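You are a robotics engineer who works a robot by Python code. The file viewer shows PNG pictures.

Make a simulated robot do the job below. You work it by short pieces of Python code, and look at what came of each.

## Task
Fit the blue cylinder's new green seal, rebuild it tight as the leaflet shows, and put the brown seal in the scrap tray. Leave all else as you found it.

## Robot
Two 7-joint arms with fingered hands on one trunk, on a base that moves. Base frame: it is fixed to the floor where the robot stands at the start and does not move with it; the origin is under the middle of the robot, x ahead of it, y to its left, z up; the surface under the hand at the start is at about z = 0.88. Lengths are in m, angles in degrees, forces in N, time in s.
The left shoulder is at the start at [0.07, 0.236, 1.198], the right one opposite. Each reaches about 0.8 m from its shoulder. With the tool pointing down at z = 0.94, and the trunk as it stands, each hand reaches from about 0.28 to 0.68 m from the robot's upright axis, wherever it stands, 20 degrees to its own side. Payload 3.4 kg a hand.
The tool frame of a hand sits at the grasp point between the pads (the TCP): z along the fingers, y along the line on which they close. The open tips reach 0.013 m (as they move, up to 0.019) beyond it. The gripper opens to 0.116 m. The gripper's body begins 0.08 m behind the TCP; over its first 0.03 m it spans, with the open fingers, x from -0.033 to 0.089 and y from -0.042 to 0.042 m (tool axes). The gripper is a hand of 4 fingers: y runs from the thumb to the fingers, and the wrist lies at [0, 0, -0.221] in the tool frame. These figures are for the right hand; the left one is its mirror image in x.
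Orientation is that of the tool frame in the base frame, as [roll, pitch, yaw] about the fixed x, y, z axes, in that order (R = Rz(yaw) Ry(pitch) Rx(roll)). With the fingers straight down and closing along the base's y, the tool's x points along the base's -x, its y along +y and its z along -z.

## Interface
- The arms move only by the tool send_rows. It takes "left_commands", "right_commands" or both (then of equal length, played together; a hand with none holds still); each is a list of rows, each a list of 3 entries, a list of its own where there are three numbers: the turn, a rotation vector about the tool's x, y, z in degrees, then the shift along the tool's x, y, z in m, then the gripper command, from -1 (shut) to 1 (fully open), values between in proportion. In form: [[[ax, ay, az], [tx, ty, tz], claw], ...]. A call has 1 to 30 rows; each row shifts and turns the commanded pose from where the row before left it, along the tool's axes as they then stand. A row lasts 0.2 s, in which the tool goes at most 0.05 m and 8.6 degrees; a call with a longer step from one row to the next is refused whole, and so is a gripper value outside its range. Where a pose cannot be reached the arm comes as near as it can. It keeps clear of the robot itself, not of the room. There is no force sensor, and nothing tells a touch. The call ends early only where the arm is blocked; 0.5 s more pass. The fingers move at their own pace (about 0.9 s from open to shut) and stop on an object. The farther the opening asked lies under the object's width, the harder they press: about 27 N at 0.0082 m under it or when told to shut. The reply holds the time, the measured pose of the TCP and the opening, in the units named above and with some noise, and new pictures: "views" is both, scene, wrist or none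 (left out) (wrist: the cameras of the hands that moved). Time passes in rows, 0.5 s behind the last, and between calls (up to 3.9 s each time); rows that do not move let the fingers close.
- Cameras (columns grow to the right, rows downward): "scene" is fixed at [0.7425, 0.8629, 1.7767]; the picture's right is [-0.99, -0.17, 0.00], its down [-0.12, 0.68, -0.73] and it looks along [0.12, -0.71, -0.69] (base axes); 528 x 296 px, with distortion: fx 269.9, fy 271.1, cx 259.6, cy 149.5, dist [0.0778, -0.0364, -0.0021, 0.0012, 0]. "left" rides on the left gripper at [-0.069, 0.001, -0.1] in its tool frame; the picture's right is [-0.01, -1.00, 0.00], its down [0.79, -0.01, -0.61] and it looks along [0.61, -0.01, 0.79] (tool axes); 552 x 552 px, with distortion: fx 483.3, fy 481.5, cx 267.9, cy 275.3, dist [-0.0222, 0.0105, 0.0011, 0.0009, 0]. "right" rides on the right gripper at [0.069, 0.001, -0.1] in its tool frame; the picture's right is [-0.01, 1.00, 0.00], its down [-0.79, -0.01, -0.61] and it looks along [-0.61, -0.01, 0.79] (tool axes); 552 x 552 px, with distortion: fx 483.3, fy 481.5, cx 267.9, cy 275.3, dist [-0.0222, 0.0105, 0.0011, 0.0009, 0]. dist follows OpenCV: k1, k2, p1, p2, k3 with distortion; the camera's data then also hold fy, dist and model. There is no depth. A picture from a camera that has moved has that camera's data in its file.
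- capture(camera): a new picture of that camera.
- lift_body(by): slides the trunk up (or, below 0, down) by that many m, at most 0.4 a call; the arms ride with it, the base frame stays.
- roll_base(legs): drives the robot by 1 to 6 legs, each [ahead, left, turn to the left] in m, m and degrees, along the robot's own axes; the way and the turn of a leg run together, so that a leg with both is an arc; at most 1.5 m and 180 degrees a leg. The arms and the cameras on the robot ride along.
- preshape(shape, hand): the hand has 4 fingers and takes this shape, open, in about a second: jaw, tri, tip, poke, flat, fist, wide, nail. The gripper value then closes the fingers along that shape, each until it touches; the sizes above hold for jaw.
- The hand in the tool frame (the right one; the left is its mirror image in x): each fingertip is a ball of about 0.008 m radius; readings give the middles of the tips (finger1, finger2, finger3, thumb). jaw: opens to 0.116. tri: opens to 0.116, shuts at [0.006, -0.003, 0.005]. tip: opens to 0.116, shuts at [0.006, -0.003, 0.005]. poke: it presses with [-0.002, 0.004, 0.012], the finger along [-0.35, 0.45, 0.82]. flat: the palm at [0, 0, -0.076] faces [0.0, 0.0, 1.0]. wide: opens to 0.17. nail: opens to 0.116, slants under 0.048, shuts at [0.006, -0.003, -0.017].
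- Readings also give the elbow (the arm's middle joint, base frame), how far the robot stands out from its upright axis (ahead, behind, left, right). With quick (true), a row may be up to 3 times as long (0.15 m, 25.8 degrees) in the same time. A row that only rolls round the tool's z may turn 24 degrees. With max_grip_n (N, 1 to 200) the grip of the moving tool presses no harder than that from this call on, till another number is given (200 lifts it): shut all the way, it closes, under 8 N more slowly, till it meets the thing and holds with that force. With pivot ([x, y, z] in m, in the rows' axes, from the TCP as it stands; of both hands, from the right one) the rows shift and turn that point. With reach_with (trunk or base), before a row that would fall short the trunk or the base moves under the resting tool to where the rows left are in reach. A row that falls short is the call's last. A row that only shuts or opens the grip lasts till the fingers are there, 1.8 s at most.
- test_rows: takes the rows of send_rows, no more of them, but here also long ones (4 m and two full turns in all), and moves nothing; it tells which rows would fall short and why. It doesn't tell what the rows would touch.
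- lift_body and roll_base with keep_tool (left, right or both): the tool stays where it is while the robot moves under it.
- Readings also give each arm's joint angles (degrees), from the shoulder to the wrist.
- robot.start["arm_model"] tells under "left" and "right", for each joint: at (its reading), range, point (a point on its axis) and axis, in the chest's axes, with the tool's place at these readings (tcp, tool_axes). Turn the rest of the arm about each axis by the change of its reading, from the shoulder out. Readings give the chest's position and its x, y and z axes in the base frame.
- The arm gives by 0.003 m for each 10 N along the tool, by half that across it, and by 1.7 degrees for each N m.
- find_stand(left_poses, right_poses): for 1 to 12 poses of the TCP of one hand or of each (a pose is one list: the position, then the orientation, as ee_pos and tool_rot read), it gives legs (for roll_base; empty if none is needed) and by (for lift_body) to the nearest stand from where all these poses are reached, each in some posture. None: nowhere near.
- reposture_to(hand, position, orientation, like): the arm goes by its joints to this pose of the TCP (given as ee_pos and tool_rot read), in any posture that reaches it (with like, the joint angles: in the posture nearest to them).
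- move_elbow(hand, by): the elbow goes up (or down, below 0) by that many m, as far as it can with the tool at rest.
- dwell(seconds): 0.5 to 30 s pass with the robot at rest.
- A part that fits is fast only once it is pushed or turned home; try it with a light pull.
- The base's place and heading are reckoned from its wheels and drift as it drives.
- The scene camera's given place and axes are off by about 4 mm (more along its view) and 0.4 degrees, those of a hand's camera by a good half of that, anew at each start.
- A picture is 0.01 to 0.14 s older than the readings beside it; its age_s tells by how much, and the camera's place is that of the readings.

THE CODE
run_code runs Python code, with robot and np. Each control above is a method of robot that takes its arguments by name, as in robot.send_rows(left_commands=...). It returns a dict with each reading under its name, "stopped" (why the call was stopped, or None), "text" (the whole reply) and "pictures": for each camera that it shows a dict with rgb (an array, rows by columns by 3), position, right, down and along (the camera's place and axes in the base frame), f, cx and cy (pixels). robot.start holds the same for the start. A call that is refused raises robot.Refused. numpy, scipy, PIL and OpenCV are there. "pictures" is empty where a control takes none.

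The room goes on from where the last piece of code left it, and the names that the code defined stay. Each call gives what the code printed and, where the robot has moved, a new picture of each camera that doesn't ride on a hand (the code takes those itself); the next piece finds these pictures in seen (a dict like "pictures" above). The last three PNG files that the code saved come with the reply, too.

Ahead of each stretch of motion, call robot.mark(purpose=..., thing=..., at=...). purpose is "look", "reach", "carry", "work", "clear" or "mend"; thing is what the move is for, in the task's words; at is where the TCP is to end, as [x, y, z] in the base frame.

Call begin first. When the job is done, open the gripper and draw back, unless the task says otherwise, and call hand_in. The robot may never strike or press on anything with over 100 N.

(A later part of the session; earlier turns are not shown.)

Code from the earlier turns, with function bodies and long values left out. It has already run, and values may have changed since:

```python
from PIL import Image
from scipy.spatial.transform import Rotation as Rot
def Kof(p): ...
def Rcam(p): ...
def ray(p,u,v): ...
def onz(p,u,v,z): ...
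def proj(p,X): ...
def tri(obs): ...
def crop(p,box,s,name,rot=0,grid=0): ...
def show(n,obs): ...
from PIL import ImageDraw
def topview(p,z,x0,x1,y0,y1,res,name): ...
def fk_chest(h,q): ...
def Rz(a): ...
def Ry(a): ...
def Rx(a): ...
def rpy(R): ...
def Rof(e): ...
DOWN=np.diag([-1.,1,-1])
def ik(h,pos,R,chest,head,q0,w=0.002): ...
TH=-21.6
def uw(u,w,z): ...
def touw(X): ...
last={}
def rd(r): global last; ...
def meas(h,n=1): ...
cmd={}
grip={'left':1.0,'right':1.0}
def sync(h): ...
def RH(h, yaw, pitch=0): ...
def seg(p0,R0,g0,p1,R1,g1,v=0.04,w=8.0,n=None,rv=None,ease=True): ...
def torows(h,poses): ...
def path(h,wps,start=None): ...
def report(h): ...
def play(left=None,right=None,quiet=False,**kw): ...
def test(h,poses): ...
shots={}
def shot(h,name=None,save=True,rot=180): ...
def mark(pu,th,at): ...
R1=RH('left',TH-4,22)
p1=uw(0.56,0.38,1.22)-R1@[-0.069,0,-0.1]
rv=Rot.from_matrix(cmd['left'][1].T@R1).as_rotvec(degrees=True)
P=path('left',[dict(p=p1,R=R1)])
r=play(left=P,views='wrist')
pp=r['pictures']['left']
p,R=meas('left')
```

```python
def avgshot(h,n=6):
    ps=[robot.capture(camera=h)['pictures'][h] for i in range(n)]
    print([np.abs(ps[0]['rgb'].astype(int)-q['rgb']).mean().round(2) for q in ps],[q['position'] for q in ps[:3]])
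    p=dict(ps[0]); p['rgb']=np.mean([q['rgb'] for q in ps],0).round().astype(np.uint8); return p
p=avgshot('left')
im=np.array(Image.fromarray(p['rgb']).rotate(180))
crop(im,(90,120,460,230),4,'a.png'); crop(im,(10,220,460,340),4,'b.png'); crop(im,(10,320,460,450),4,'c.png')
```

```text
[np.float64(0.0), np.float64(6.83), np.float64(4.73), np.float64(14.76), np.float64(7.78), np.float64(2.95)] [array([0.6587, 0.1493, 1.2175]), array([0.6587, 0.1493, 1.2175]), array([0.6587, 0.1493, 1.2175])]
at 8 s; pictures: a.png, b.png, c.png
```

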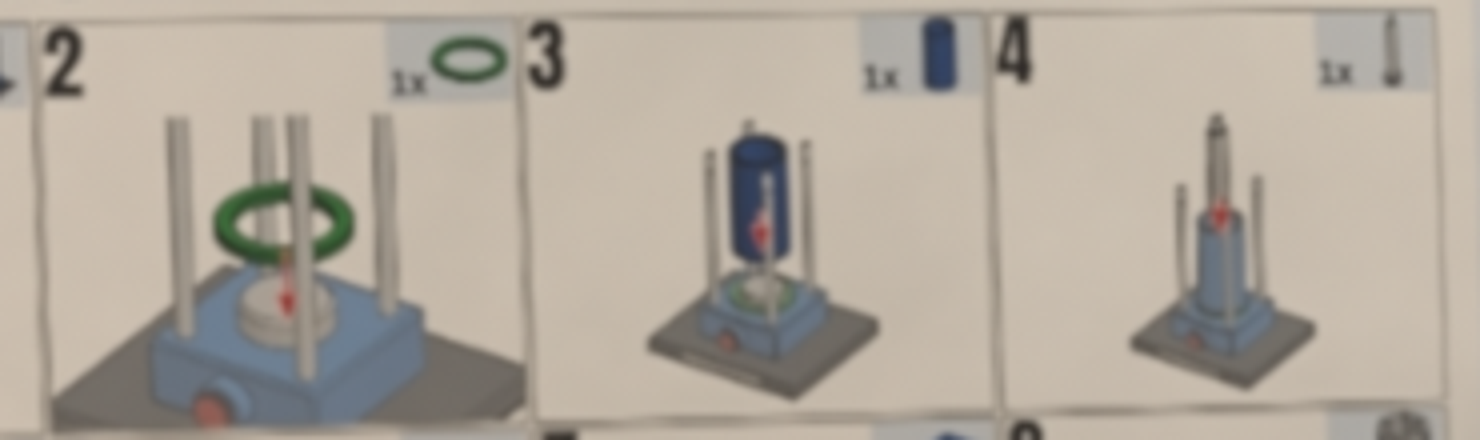

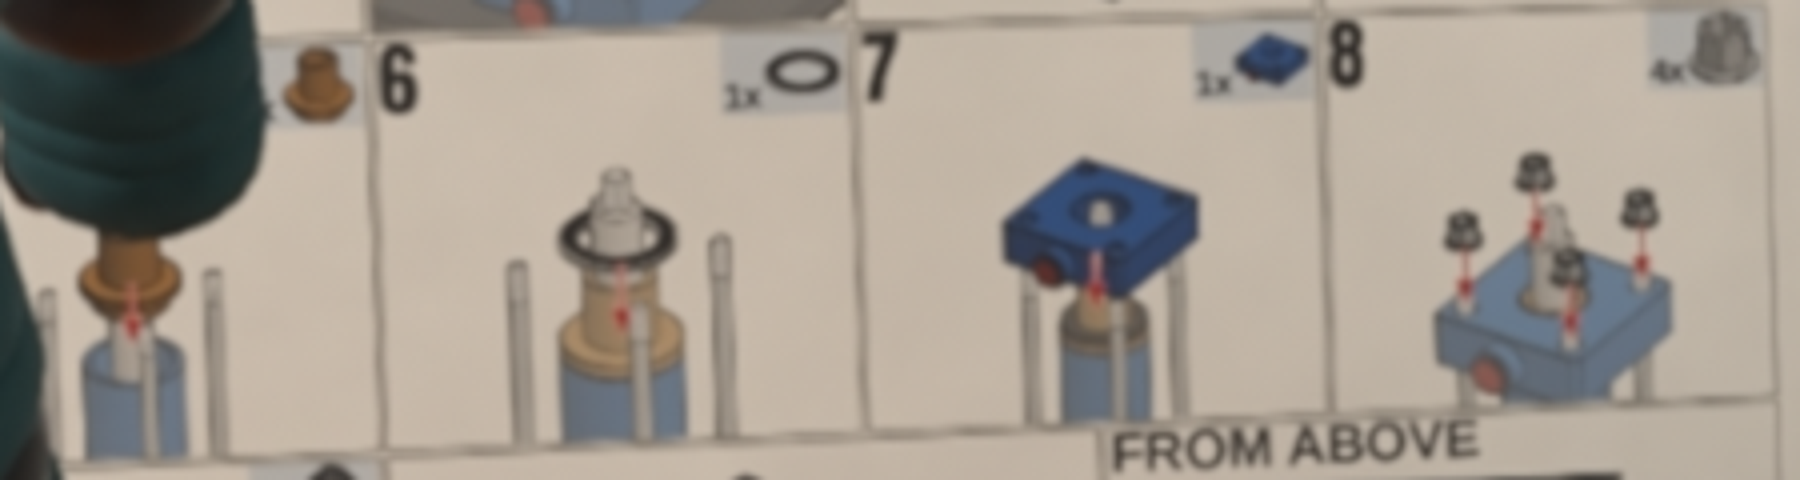

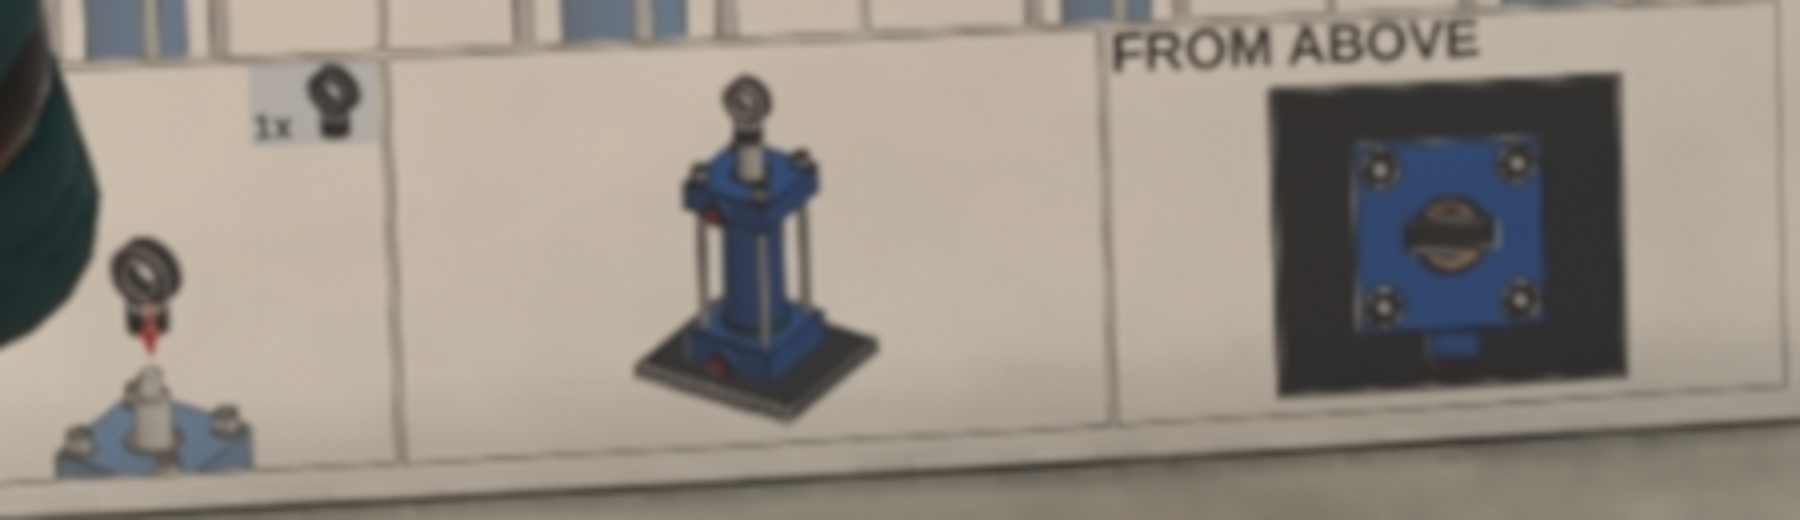

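```python
E0=uw(0.731,0.062,1.14)
mark('reach','rod eye of the blue cylinder',E0)
r=rd(robot.lift_body(by=0.10,keep_tool='right')); print(r['text'])
for h in ('left','right'): report(h); sync(h)
YAW=-28.0
R1=RH('right',YAW+6,6); p1=uw(0.615,0.03,1.12)
P=path('right',[dict(p=p1,R=R1)])
play(right=P)
shot('right','r2')
```

```text
time_s: 10.5
left_ee_pos: [0.7503, 0.1047, 1.2517]
left_tool_rot: [179.9, -22.0, -25.5]
left_grip_width: 0.1159
left_shape: jaw
left_fingertips: [[-0.0189, 0.0661, 0.0048], [0.0194, 0.066, 0.0048], [0.0194, -0.066, 0.0044], [-0.019, -0.0659, 0.0053]]
left_joint angles: [143.9, 37.5, -124.9, 106.2, -67.8, 69.0, 142.7]
left_elbow: [0.5707, 0.4262, 1.4755]
right_ee_pos: [0.5154, -0.2512, 1.3468]
right_tool_rot: [179.9, 0.2, 159.1]
right_grip_width: 0.1157
right_shape: jaw
right_fingertips: [[0.0188, 0.0665, 0.0044], [-0.019, 0.0662, 0.0043], [-0.0193, -0.0658, 0.0047], [0.0189, -0.0653, 0.0044]]
right_joint angles: [-17.5, 135.4, 43.5, 94.2, -44.9, 100.8, 123.4]
right_elbow: [0.2189, -0.2961, 1.4907]
trunk travel left (down, up): [-0.804, 0.136]
robot x, y, heading: [0.2262, 0.1476, -20.5]
stands out: [0.541, 0.263, 0.458, 0.492]
chest position: [0.2296, 0.1483, 1.2964]
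chest axes: [[0.9341, -0.3569, -0.0023], [0.3569, 0.9341, 0.0004], [0.002, -0.0011, 1.0]]
left pos [0.7503 0.1047 1.2517] err mm [-1.7  1.4 98.6] deg [-0.1  0.   0.1] w 0.1159 q [143.9, 37.5, -124.9, 106.2, -67.8, 69.0, 142.7] t 10.5
right pos [ 0.5154 -0.2512  1.3468] err mm [ 1.2  1.7 -0.1] deg [-0.1  0.  -0. ] w 0.1157 q [-17.5, 135.4, 43.5, 94.2, -44.9, 100.8, 123.4] t 10.5
right pos [ 0.584  -0.198   1.1197] err mm [ 1.1  0.5 -0.3] deg [ 0.1 -0.  -0.1] w 0.1157 q [-42.7, 138.1, 42.4, 113.4, -67.4, 64.4, 144.8] t 13.3
at 13 s; pictures: scene, r2.png
```

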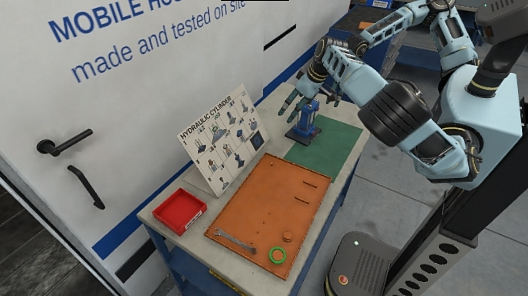

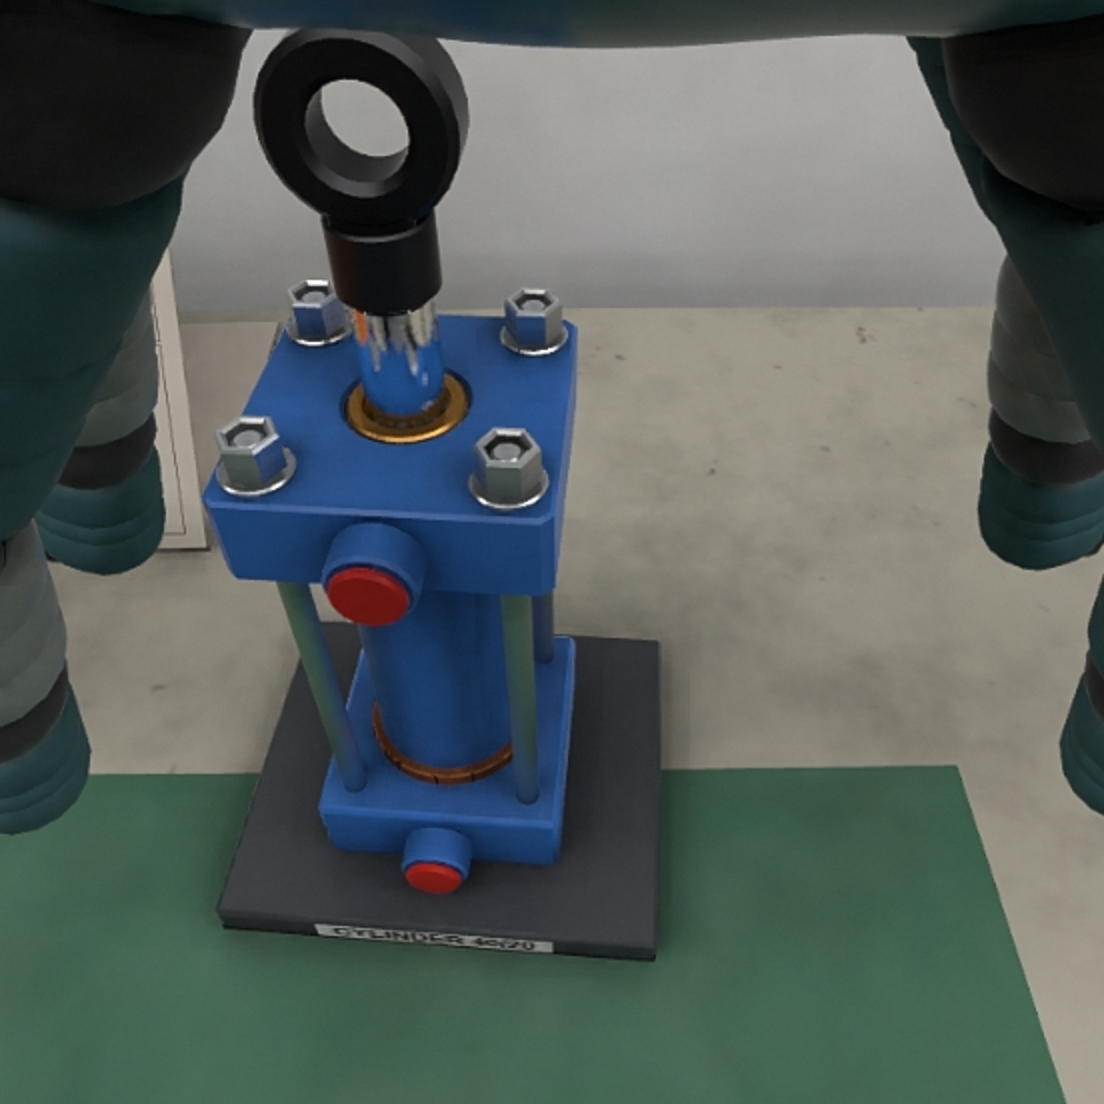

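```python
def upright(p):
    if p.get('up'): return p
    q=dict(p); q['rgb']=np.ascontiguousarray(p['rgb'][::-1,::-1]); q['right']=-p['right']; q['down']=-p['down']; q['cx']=551-p['cx']; q['cy']=551-p['cy']
    d=np.array(p['dist'],float); d[2:4]*=-1; q['dist']=d; q['up']=True; return q
for k in shots: shots[k]=upright(shots[k])
def shot(h,name=None,save=True,n=4):
    ps=[robot.capture(camera=h)['pictures'][h] for i in range(n)]
    p=dict(ps[-1]); p['rgb']=np.mean([q['rgb'] for q in ps],0).round().astype(np.uint8)
    if h!='scene':
        p['tcp'],p['R']=meas(h); p['cmd']=cmd[h]; p['tips']=last[h+'_fingertips']; p['hand']=h; p=upright(p)
    if name: shots[name]=p
    if save: Image.fromarray(p['rgb']).resize((p['rgb'].shape[1]*2,p['rgb'].shape[0]*2),Image.BICUBIC).save((name or h)+'.png')
    return p
shot('right','r2',save=False)
crop(shots['r2'],(95,5,305,325),4,'a.png',grid=10)
crop(shots['r2'],(100,290,345,490),5,'b.png',grid=10)
crop(shots['r1'],(95,260,270,480),6,'c.png',grid=10)
```

```text
at 13 s; pictures: a.png, b.png, c.png
```

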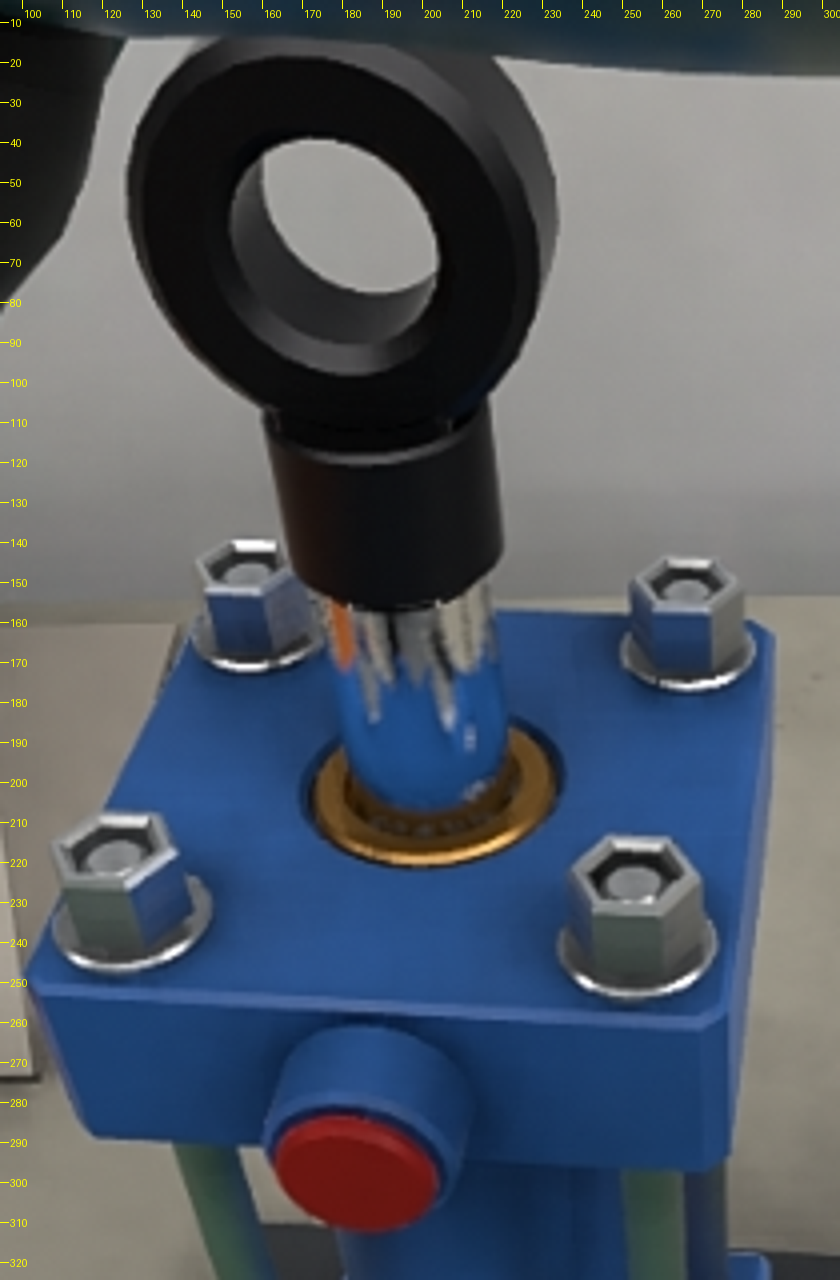

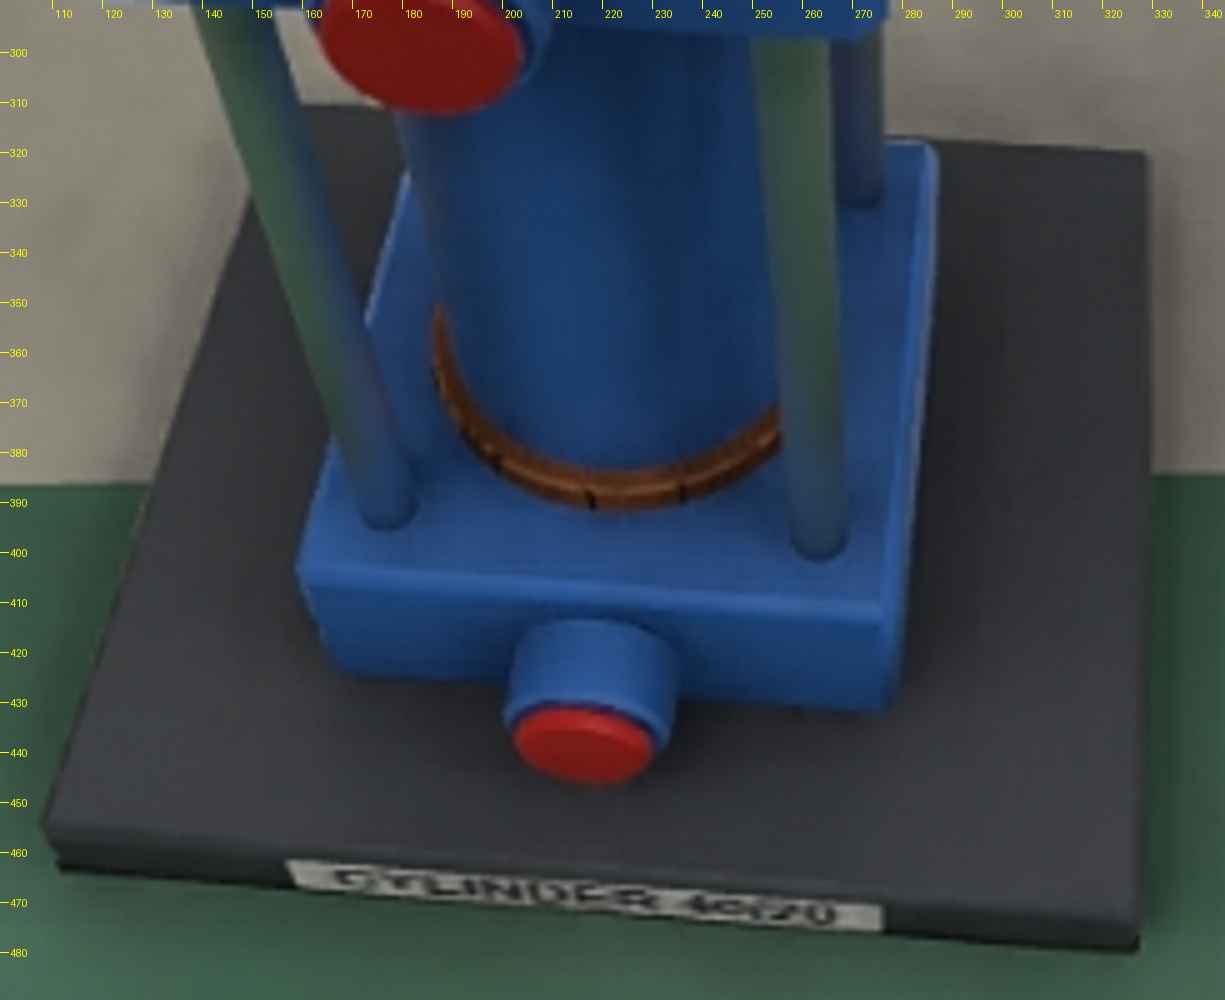

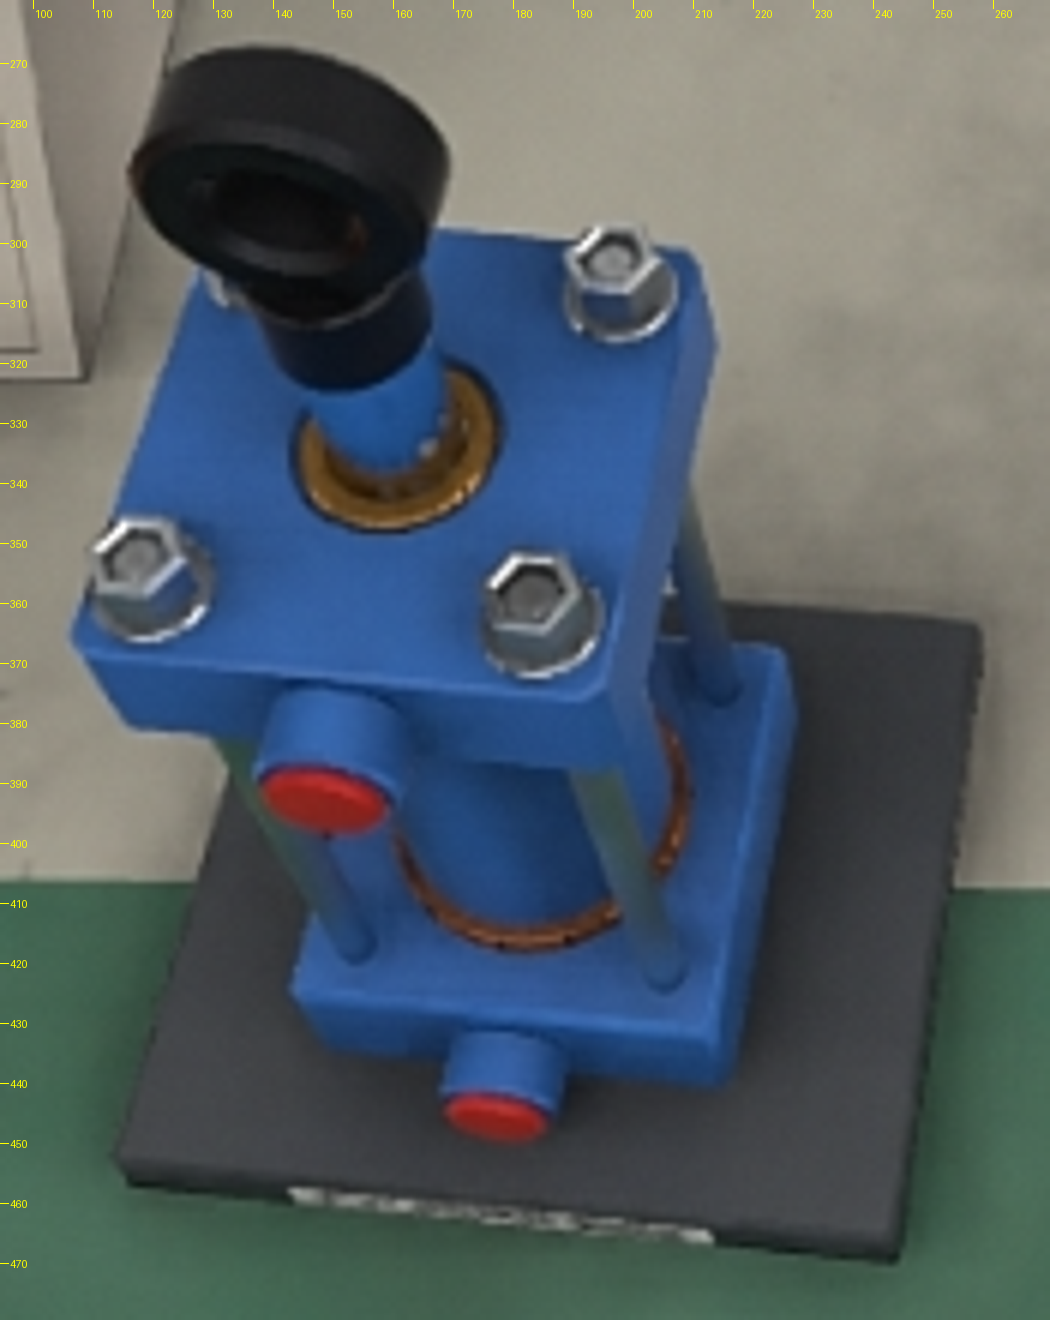

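```python
A=shots['r1'];B=shots['r2']
F=dict(NL=((117.2,351.5),(123.5,217)),NR=((183.2,357.8),(253,223.25)),FR=((196.5,302.5),(266,150.25)),tport=((148.8,393),(183.5,299)),gland=((160.5,333.7),(203,201.75)),bport=((177.3,445.8),(216.1,438.7)),pNR=((244,470),(327.1,479.9)),pNL=((115.5,456.8),(110.9,463.1)),rNR=((205.3,422),(263.3,397.5)),rNL=((153.8,417),(177.1,391.5)),mat=((349,408),(478.5,383)))
X={k:show(k,[(A,*a),(B,*b)]) for k,(a,b) in F.items()}
print(np.linalg.norm(X['NL']-X['NR']),np.linalg.norm(X['FR']-X['NR']),np.linalg.norm(X['pNL']-X['pNR']),np.linalg.norm(X['rNL']-X['rNR']))
for k in X: print(k,touw(X[k]).round(4))
d=X['pNL']-X['pNR'];print(np.degrees(np.arctan2(d[1],d[0]))-90)
print(A['position'],B['position'])
```

```text
NL [ 0.6912 -0.1663  1.0744] [array([0.2, 0. ]), array([-0.4, -0. ])]
NR [ 0.6639 -0.218   1.0749] [array([0., 0.]), array([-0., -0.])]
FR [ 0.715  -0.244   1.0758] [array([0., 0.]), array([-0., -0.])]
tport [ 0.656  -0.1807  1.0493] [array([0.1, 0. ]), array([-0.2, -0. ])]
gland [ 0.7022 -0.2048  1.0634] [array([0.3, 0.1]), array([-0.4, -0.1])]
bport [ 0.6562 -0.1803  0.9065] [array([ 0., -0.]), array([-0.,  0.])]
pNR [ 0.6111 -0.2415  0.8821] [array([0.1, 0.1]), array([-0.1, -0.1])]
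pNL [ 0.6805 -0.1081  0.8788] [array([-0., -0.]), array([0.1, 0. ])]
rNR [ 0.6644 -0.2173  0.9225] [array([0.2, 0.1]), array([-0.3, -0.2])]
rNL [ 0.6916 -0.1651  0.9214] [array([0.2, 0.1]), array([-0.4, -0.1])]
mat [ 0.6336 -0.3846  0.88  ] [array([0.3, 0.5]), array([-0.5, -0.7])]
0.058557199050457774 0.057296087311759614 0.15039775212667356 0.05885629949683733
NL [0.7039 0.0999 1.0744]
NR [0.6975 0.0417 1.0749]
FR [0.7546 0.0363 1.0758]
tport [0.6764 0.0735 1.0493]
gland [0.7283 0.0681 1.0634]
bport [0.6765 0.074  0.9065]
pNR [6.571e-01 4.000e-04 8.821e-01]
pNL [0.6725 0.15   0.8788]
rNR [0.6977 0.0426 0.9225]
rNL [0.7039 0.1011 0.9214]
mat [ 0.7307 -0.1244  0.88  ]
-27.487896703216983
[ 0.4497 -0.2269  1.4467] [ 0.5091 -0.1685  1.2127]
at 13 s; pictures: none, as the robot has not moved
```

```python
C=np.array([0.7025,-0.2048,0.]); CY=-27.5
def cyl(a,b,z): return C+Rz(CY)@[a,b,0]+[0,0,z]
def circ(c,r,R=np.eye(3),n=48):
    t=np.linspace(0,2*np.pi,n+1); return np.array(c)+(R@np.stack([r*np.cos(t),r*np.sin(t),0*t])).T
def over(p,curves,box,s,name,grid=10):
    crop(p,box,s,name,grid=grid); im=Image.open(name); d=ImageDraw.Draw(im)
    cols=['yellow','cyan','magenta','red','lime','white']
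    for i,c in enumerate(curves):
        uv=(proj(p,c)-box[:2]+0.5)*s
        if len(uv)==1: u,v=uv[0]; d.line([(u-6,v),(u+6,v)],fill=cols[i%6]); d.line([(u,v-6),(u,v+6)],fill=cols[i%6])
        else: d.line([tuple(x) for x in uv],fill=cols[i%6])
    im.save(name)
def sq(hw,z): return np.array([cyl(a*hw,b*hw,z) for a,b in ((1,1),(1,-1),(-1,-1),(-1,1),(1,1))])
ey=-37
Re=Rz(ey)@Ry(90)
cur=[circ(cyl(0,0,0.9235),0.026),circ(cyl(0,0,0.926),0.024),sq(0.04,0.921),sq(0.04,1.063),sq(0.04,1.039),circ(cyl(0,0,1.063),0.016),circ(cyl(0,0,1.087),0.012),circ(cyl(0,0,1.105),0.012)]
for s_ in (-1,1): cur+=[circ(cyl(0,0,1.124)+Rz(ey)@[s_*0.007,0,0],0.02,Re),circ(cyl(0,0,1.124)+Rz(ey)@[s_*0.007,0,0],0.01,Re)]
for a in (-1,1):
    for b in (-1,1): cur+=[circ(cyl(a*.029,b*.029,1.075),0.0075),circ(cyl(a*.029,b*.029,1.064),0.009),circ(cyl(a*.029,b*.029,0.921),0.004)]
over(B,cur,(95,5,305,325),4,'a.png'); over(B,cur,(100,290,345,490),5,'b.png'); over(A,cur,(95,260,270,480),6,'c.png')
```

```text
at 13 s; pictures: a.png, b.png, c.png
```

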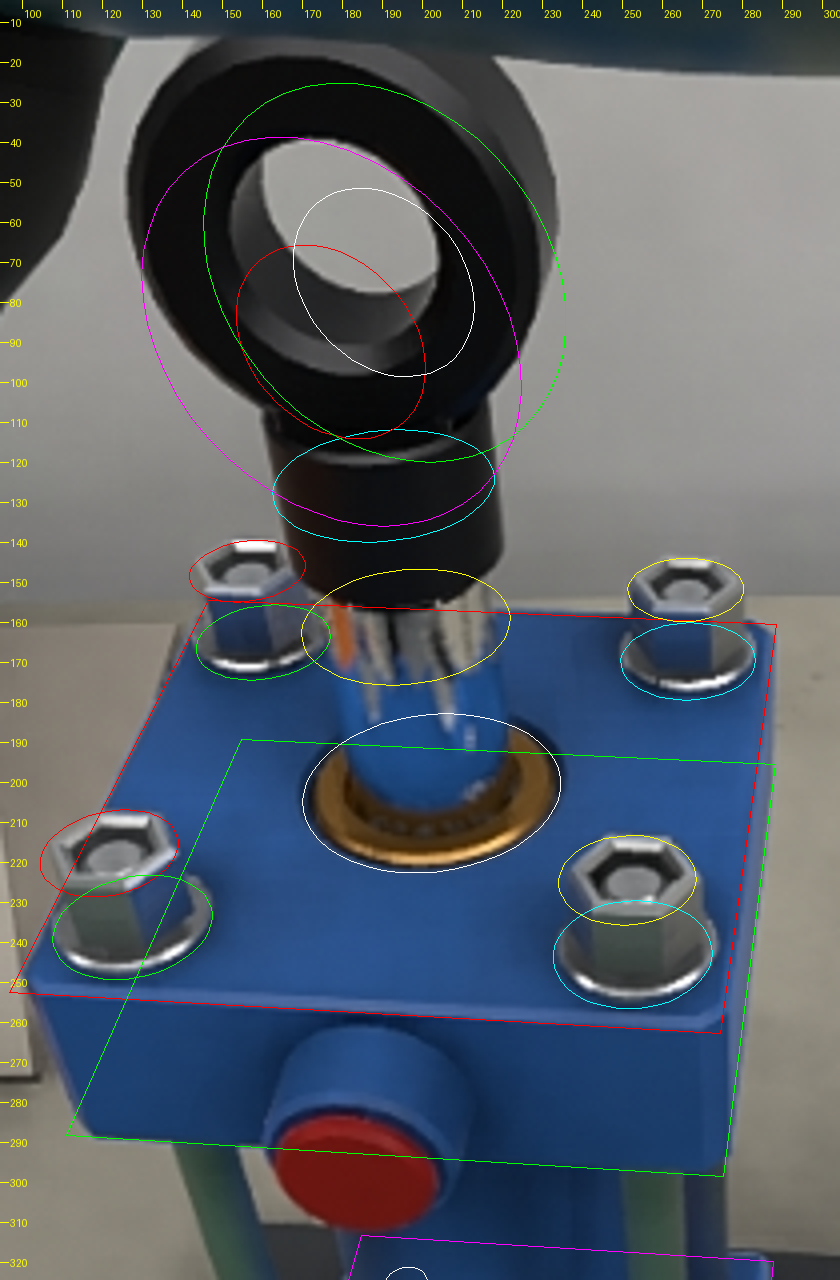

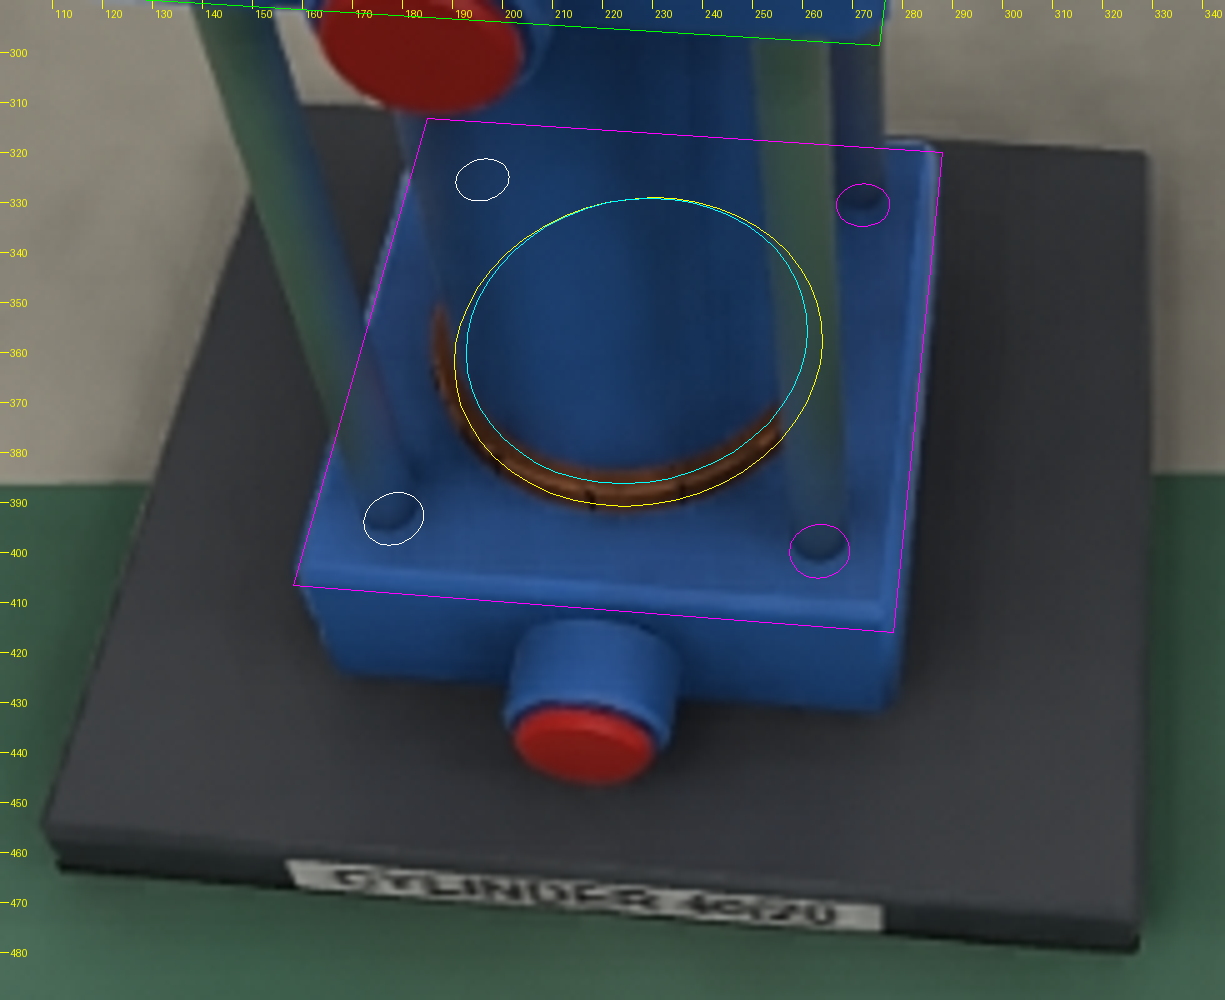

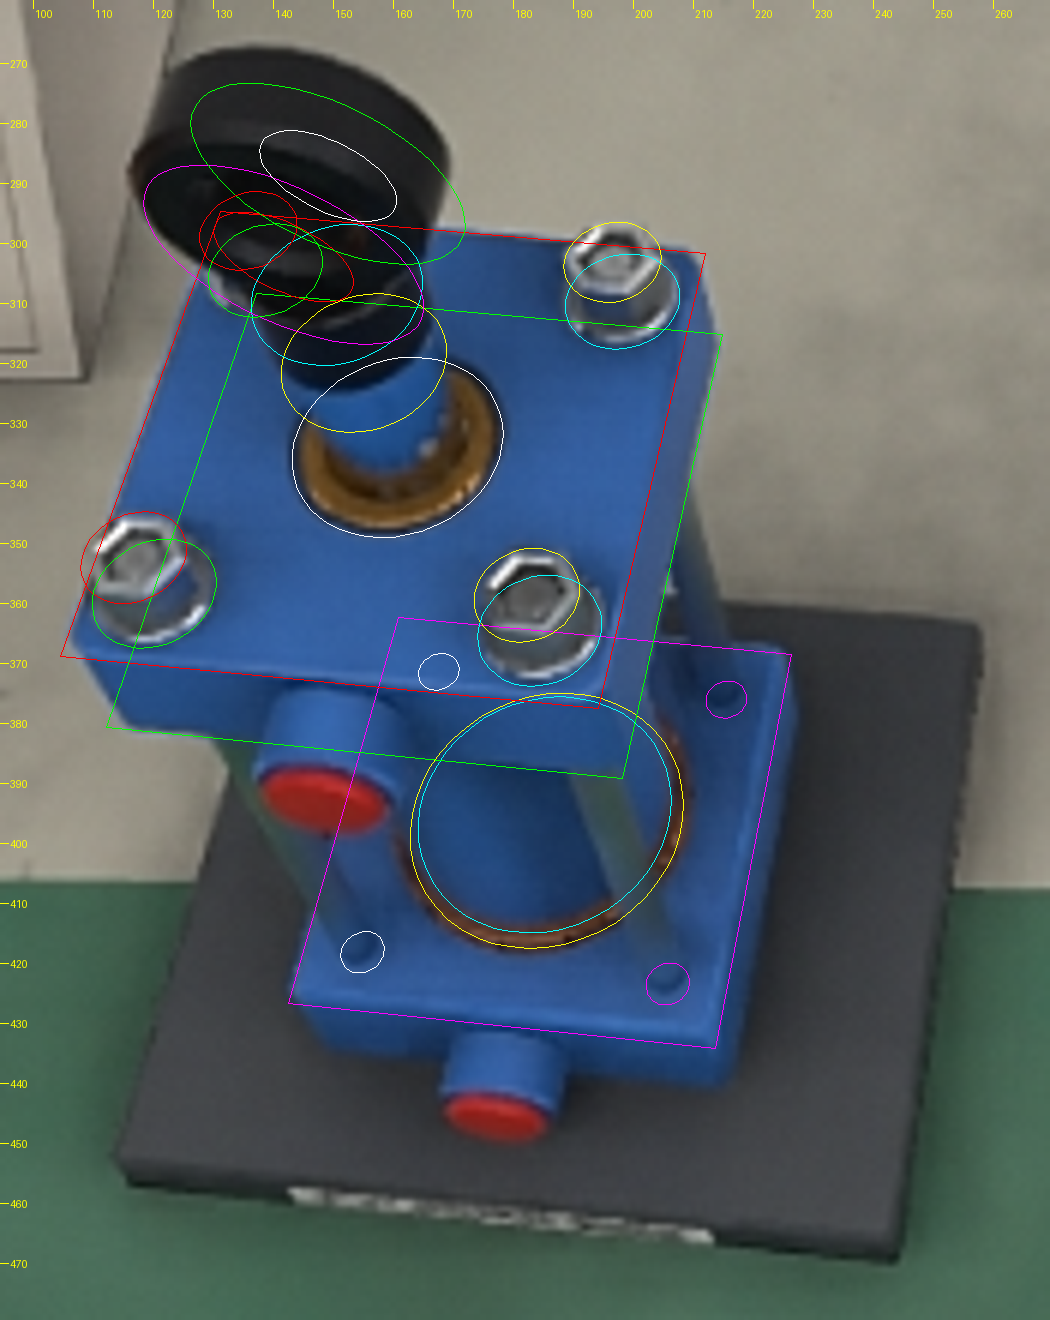

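```python
mark('reach','rod eye',cyl(0,0,1.135))
r=rd(robot.preshape(shape='tri',hand='right')); print(r['text'])
shot('right','r3')
```

```text
time_s: 14.2
left_ee_pos: [0.7522, 0.1051, 1.2513]
left_tool_rot: [179.8, -22.1, -25.6]
left_grip_width: 0.1159
left_shape: jaw
left_fingertips: [[-0.0189, 0.0661, 0.0048], [0.0194, 0.066, 0.0048], [0.0194, -0.066, 0.0044], [-0.019, -0.0659, 0.0053]]
left_joint angles: [143.9, 37.6, -124.9, 106.2, -67.8, 69.0, 142.6]
left_elbow: [0.5707, 0.4262, 1.4755]
right_ee_pos: [0.5839, -0.198, 1.1198]
right_tool_rot: [179.9, 6.0, 157.9]
right_grip_width: 0.1157
right_shape: tri
right_fingertips: [[0.0188, 0.0665, 0.0044], [-0.019, 0.0662, 0.0043], [-0.0193, -0.0658, 0.0047], [0.0189, -0.0653, 0.0044]]
right_joint angles: [-42.7, 138.1, 42.4, 113.4, -67.3, 64.4, 144.8]
right_elbow: [0.2988, -0.3133, 1.4432]
trunk travel left (down, up): [-0.804, 0.136]
robot x, y, heading: [0.2262, 0.1476, -20.5]
stands out: [0.541, 0.263, 0.459, 0.48]
chest position: [0.23, 0.1484, 1.2964]
chest axes: [[0.9341, -0.3569, -0.0026], [0.3569, 0.9341, 0.0001], [0.0024, -0.0011, 1.0]]
at 14 s; pictures: scene, r3.png
```

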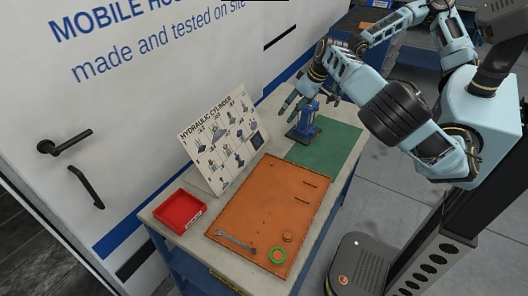

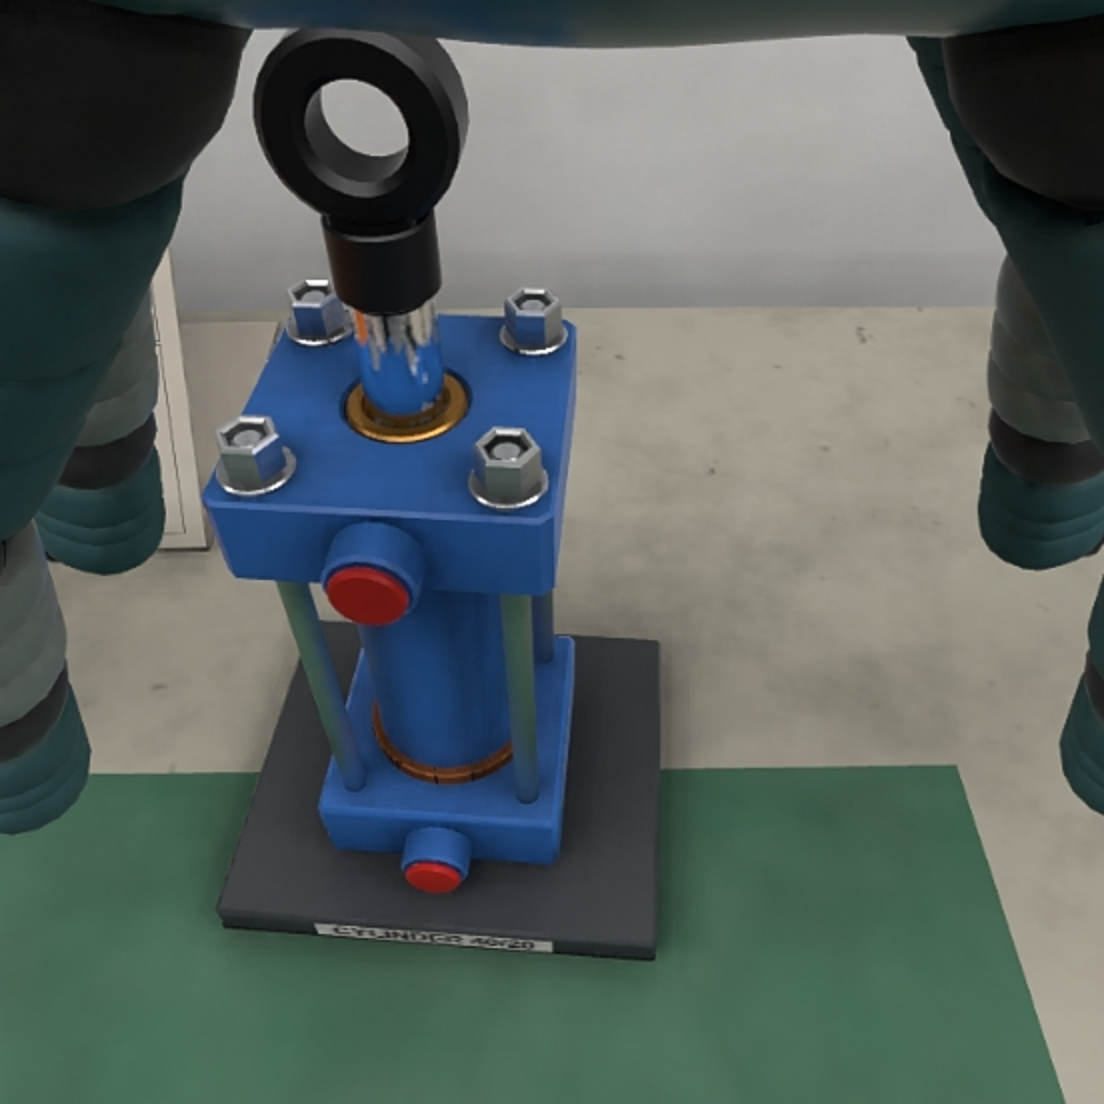

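```python
def G(w): return w/0.116*2-1
def tips(h='right'): print(np.array(last[h+'_fingertips']).round(4).tolist())
R1=RH('right',55)
P=path('right',[dict(p=uw(0.66,0.045,1.19),R=RH('right',10,3),g=G(0.08),ease=False),dict(p=cyl(0,0,1.185),R=R1,g=G(0.04))])
test('right',P)
play(right=P); tips()
shot('right','r4')
```

```text
right hand would fall short: row 10, 11, 12 (row 10: joint 1, 2 at its end (1 is at the shoulder); short by 0.014 m and 8.0 degrees; another posture of the arm reaches the last pose; with reach_with the robot looks for a place from which the rows are in reach)
right fingertips at the last pose, as now bent (base frame): [[0.637, -0.182, 1.181], [0.659, -0.151, 1.181], [0.767, -0.227, 1.181], [0.745, -0.258, 1.181]]
right pos [ 0.6712 -0.2016  1.1877] err mm [-31.3   3.2   2.7] deg [  1.1  -1.5 -18.8] w 0.041 q [-65.7, 146.3, 74.8, 80.1, -70.2, 90.3, 76.9] t 16.7
[[0.0192, 0.0258, 0.0039], [-0.0188, 0.0252, 0.0041], [-0.0188, -0.0246, 0.0043], [0.0197, -0.027, 0.0035]]
at 17 s; pictures: scene, r4.png
```

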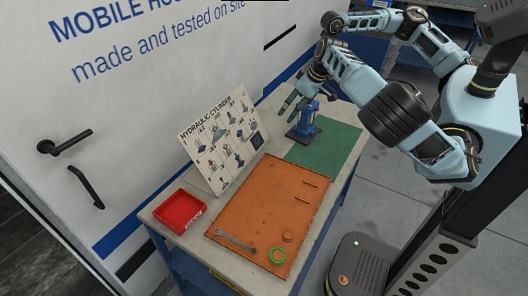

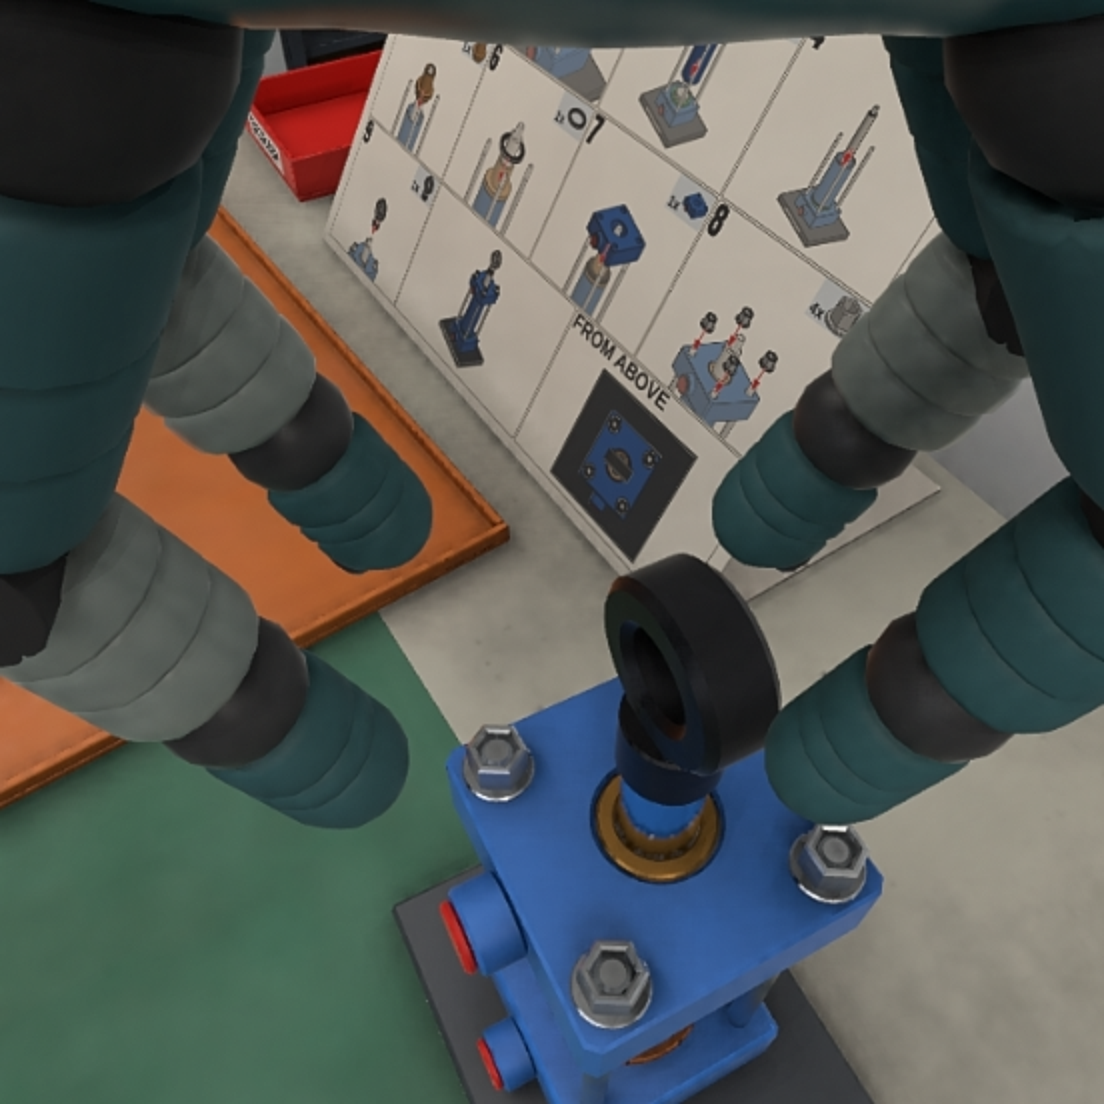

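```python
sync('right')
def chest(): return np.array(last['chest position']), -20.9
def play(left=None,right=None,quiet=False,check=True,**kw):
    P={k:v for k,v in (('left',left),('right',right)) if v}
    N=max(len(v) for v in P.values())
    for k in P: P[k]=P[k]+[P[k][-1]]*(N-len(P[k]))
    nch=int(np.ceil(N/30)); sz=int(np.ceil(N/nch))
    for i in range(0,N,sz):
        a={k+'_commands':torows(k,v[i:i+sz]) for k,v in P.items()}
        if check:
            t=robot.test_rows(**a)['text']
            if 'fall short' in t: print(t); raise RuntimeError('would fall short; chunk %d not sent'%i)
        r=rd(robot.send_rows(**a,**kw))
        for k,v in P.items():
            e=v[i:i+sz][-1]; cmd[k]=(e[0],e[1]); grip[k]=e[2]
        head=r['text'].split('time_s')[0].strip()
        if head: print('MSG',head)
        bad=any(np.linalg.norm(meas(k)[0]-cmd[k][0])>0.015 for k in P)
        if r['stopped'] or bad:
            print('STOPPED',r['stopped']); print(r['text'])
            for k in P: report(k); sync(k)
            raise RuntimeError('stopped')
    if not quiet:
        for k in P: report(k)
    return r
print(last['text'])
ch,hd=chest()
for name,pos,R in [('eye',cyl(0,0,1.26),RH('right',55)),('eye',cyl(0,0,1.135),RH('right',55)),('FL',cyl(.029,.029,1.075),RH('right',0)),('mat',uw(0.55,-0.1,0.89),RH('right',0)),('mat',uw(0.68,-0.2,0.89),RH('right',0))]:
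    for q0 in ([114,34,-105,70,-70,90,77],[80,40,-70,70,-90,90,77],[60,30,-40,70,-120,90,77],[114,34,-105,70,110,-90,-100]):
        q,e,ea=ik('right',pos,R,ch,hd,np.array(q0,float)); print(name,q.round(0),round(e,4),round(ea,1),fk_chest('right',q)[2][3].round(2))
```

```text
time_s: 16.7
left_ee_pos: [0.7519, 0.1055, 1.2515]
left_tool_rot: [179.8, -22.1, -25.6]
left_grip_width: 0.1159
left_shape: jaw
left_fingertips: [[-0.0189, 0.0661, 0.0048], [0.0194, 0.066, 0.0048], [0.0194, -0.066, 0.0044], [-0.019, -0.0659, 0.0053]]
left_joint angles: [144.0, 37.6, -124.8, 106.1, -67.7, 69.2, 142.5]
left_elbow: [0.567, 0.4309, 1.4765]
right_ee_pos: [0.6712, -0.2016, 1.1877]
right_tool_rot: [-179.7, 1.8, -143.8]
right_grip_width: 0.041
right_shape: tri
right_fingertips: [[0.0192, 0.0258, 0.0039], [-0.0188, 0.0252, 0.0041], [-0.0188, -0.0246, 0.0043], [0.0197, -0.027, 0.0035]]
right_joint angles: [-65.7, 146.3, 74.8, 80.1, -70.2, 90.3, 76.9]
right_elbow: [0.37, -0.302, 1.3902]
right hand out of reach, approached as far as the arm can: row 10 (row 10: joint 1, 2 at its end (1 is at the shoulder); short by 0.015 m and 8.0 degrees)
right joints allow a turn about the tool's z of: [90.0, -240.0]
trunk travel left (down, up): [-0.804, 0.136]
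robot x, y, heading: [0.2262, 0.1476, -20.5]
stands out: [0.606, 0.263, 0.459, 0.437]
chest position: [0.2289, 0.1466, 1.2965]
chest axes: [[0.9341, -0.3569, -0.0027], [0.3569, 0.9341, -0.0001], [0.0025, -0.0008, 1.0]]
eye [114.  20. -99.  55. -71. 103.  49.] 0.0 0.0 [ 0.31 -0.3   0.11]
eye [103.  20. -75.  55. -91. 113.  50.] 0.0 0.0 [ 0.33 -0.3   0.07]
eye [103.  20. -75.  55. -91. 113.  50.] 0.0 0.0 [ 0.33 -0.3   0.07]
eye [ 105.   20.  -79.   55.   93. -111. -130.] 0.0 0.0 [ 0.32 -0.3   0.07]
eye [ 106.   26. -106.   68.  -73.   87.   54.] 0.0 0.0 [ 0.32 -0.33  0.07]
eye [ 92.  27. -83.  68. -91.  99.  55.] 0.0 0.0 [ 0.32 -0.33  0.02]
eye [  83.   25.  -66.   68. -104.  107.   54.] 0.0 0.0 [ 0.33 -0.33 -0.02]
eye [ 105.   27. -104.   68.  105.  -89. -126.] 0.0 0.0 [ 0.32 -0.33  0.06]
FL [ 100.   15. -111.   53.  -71.   81.  103.] 0.0 0.0 [ 0.34 -0.28  0.04]
FL [ 85.  17. -80.  53. -99.  94. 104.] 0.0 0.0 [ 0.34 -0.29 -0.02]
FL [  80.   15.  -69.   53. -109.   98.  103.] 0.0 0.0 [ 0.34 -0.28 -0.04]
FL [  99.   16. -110.   53.  107.  -82.  -76.] 0.0 0.0 [ 0.34 -0.28  0.03]
mat [  86.   70. -121.  109. -104.   59.  113.] 0.0 0.0 [ 0.18 -0.48 -0.02]
mat [  56.   72.  -86.  109. -110.   68.  110.] 0.0 0.0 [ 0.16 -0.49 -0.06]
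mat [  24.   67.  -48.  109. -118.   78.  105.] 0.0 0.0 [ 0.14 -0.48 -0.11]
mat [  82.   71. -115.  109.   75.  -60.  -67.] 0.0 0.0 [ 0.18 -0.48 -0.03]
mat [  73.   54. -100.   63.  -88.   65.   78.] 0.0 0.0 [ 0.24 -0.44 -0.06]
mat [  58.   54.  -74.   63. -102.   73.   77.] 0.0 0.0 [ 0.23 -0.44 -0.09]
mat [  42.   48.  -44.   63. -120.   83.   73.] 0.0 0.0 [ 0.22 -0.42 -0.13]
mat [  65.   55.  -86.   63.   85.  -69. -102.] 0.0 0.0 [ 0.23 -0.44 -0.07]
at 17 s; pictures: none, as the robot has not moved
```

```python
mark('mend','arm posture for the rod eye',cyl(0,0,1.25))
play(right=path('right',[dict(p=[0.655,-0.21,1.26])]))
R1=RH('right',55)
try:
    r=rd(robot.reposture_to(hand='right',position=[float(x) for x in cyl(0,0,1.25)],orientation=[float(x) for x in rpy(R1)],like=[114,20,-99,55,-71,103,49]))
    print(r['text']); cmd['right']=(cyl(0,0,1.25),R1); report('right'); report('left')
    shot('right','r5')
except robot.Refused as e: print(e)
```

```text
right pos [ 0.6537 -0.2084  1.2634] err mm [-1.3  1.6  3.4] deg [-0.1  0.3 -0.1] w 0.04 q [-59.2, 146.4, 77.5, 76.3, -66.4, 99.3, 75.2] t 18.3
time_s: 22.8
left_ee_pos: [0.7523, 0.1055, 1.2516]
left_tool_rot: [179.8, -22.1, -25.6]
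left_grip_width: 0.1159
left_shape: jaw
left_fingertips: [[-0.0189, 0.0661, 0.0048], [0.0194, 0.066, 0.0048], [0.0194, -0.066, 0.0044], [-0.019, -0.0659, 0.0053]]
left_joint angles: [144.1, 37.6, -124.9, 106.2, -67.7, 69.2, 142.6]
left_elbow: [0.567, 0.4309, 1.4765]
right_ee_pos: [0.7024, -0.2045, 1.2495]
right_tool_rot: [179.9, 0.2, -125.1]
right_grip_width: 0.0399
right_shape: tri
right_fingertips: [[0.0191, 0.0281, 0.0059], [-0.0192, 0.0289, 0.0046], [-0.0184, -0.0277, 0.0051], [0.0191, -0.0279, 0.0048]]
right_joint angles: [113.8, 22.2, -98.2, 58.4, -71.6, 102.1, 50.7]
right_elbow: [0.4102, -0.2536, 1.3994]
trunk travel left (down, up): [-0.804, 0.136]
robot x, y, heading: [0.2262, 0.1476, -20.5]
stands out: [0.637, 0.263, 0.459, 0.382]
chest position: [0.2307, 0.1459, 1.2966]
chest axes: [[0.9341, -0.3569, -0.0031], [0.3569, 0.9341, -0.0001], [0.0029, -0.001, 1.0]]
right pos [ 0.7024 -0.2045  1.2495] err mm [-0.1  0.3 -0.5] deg [ 0.2 -0.  -0.1] w 0.0399 q [113.8, 22.2, -98.2, 58.4, -71.6, 102.1, 50.7] t 22.8
left pos [0.7523 0.1055 1.2516] err mm [ 2.   0.8 -0.1] deg [-0.1 -0.1 -0.1] w 0.1159 q [144.1, 37.6, -124.9, 106.2, -67.7, 69.2, 142.6] t 22.8
at 23 s; pictures: scene, r5.png
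```

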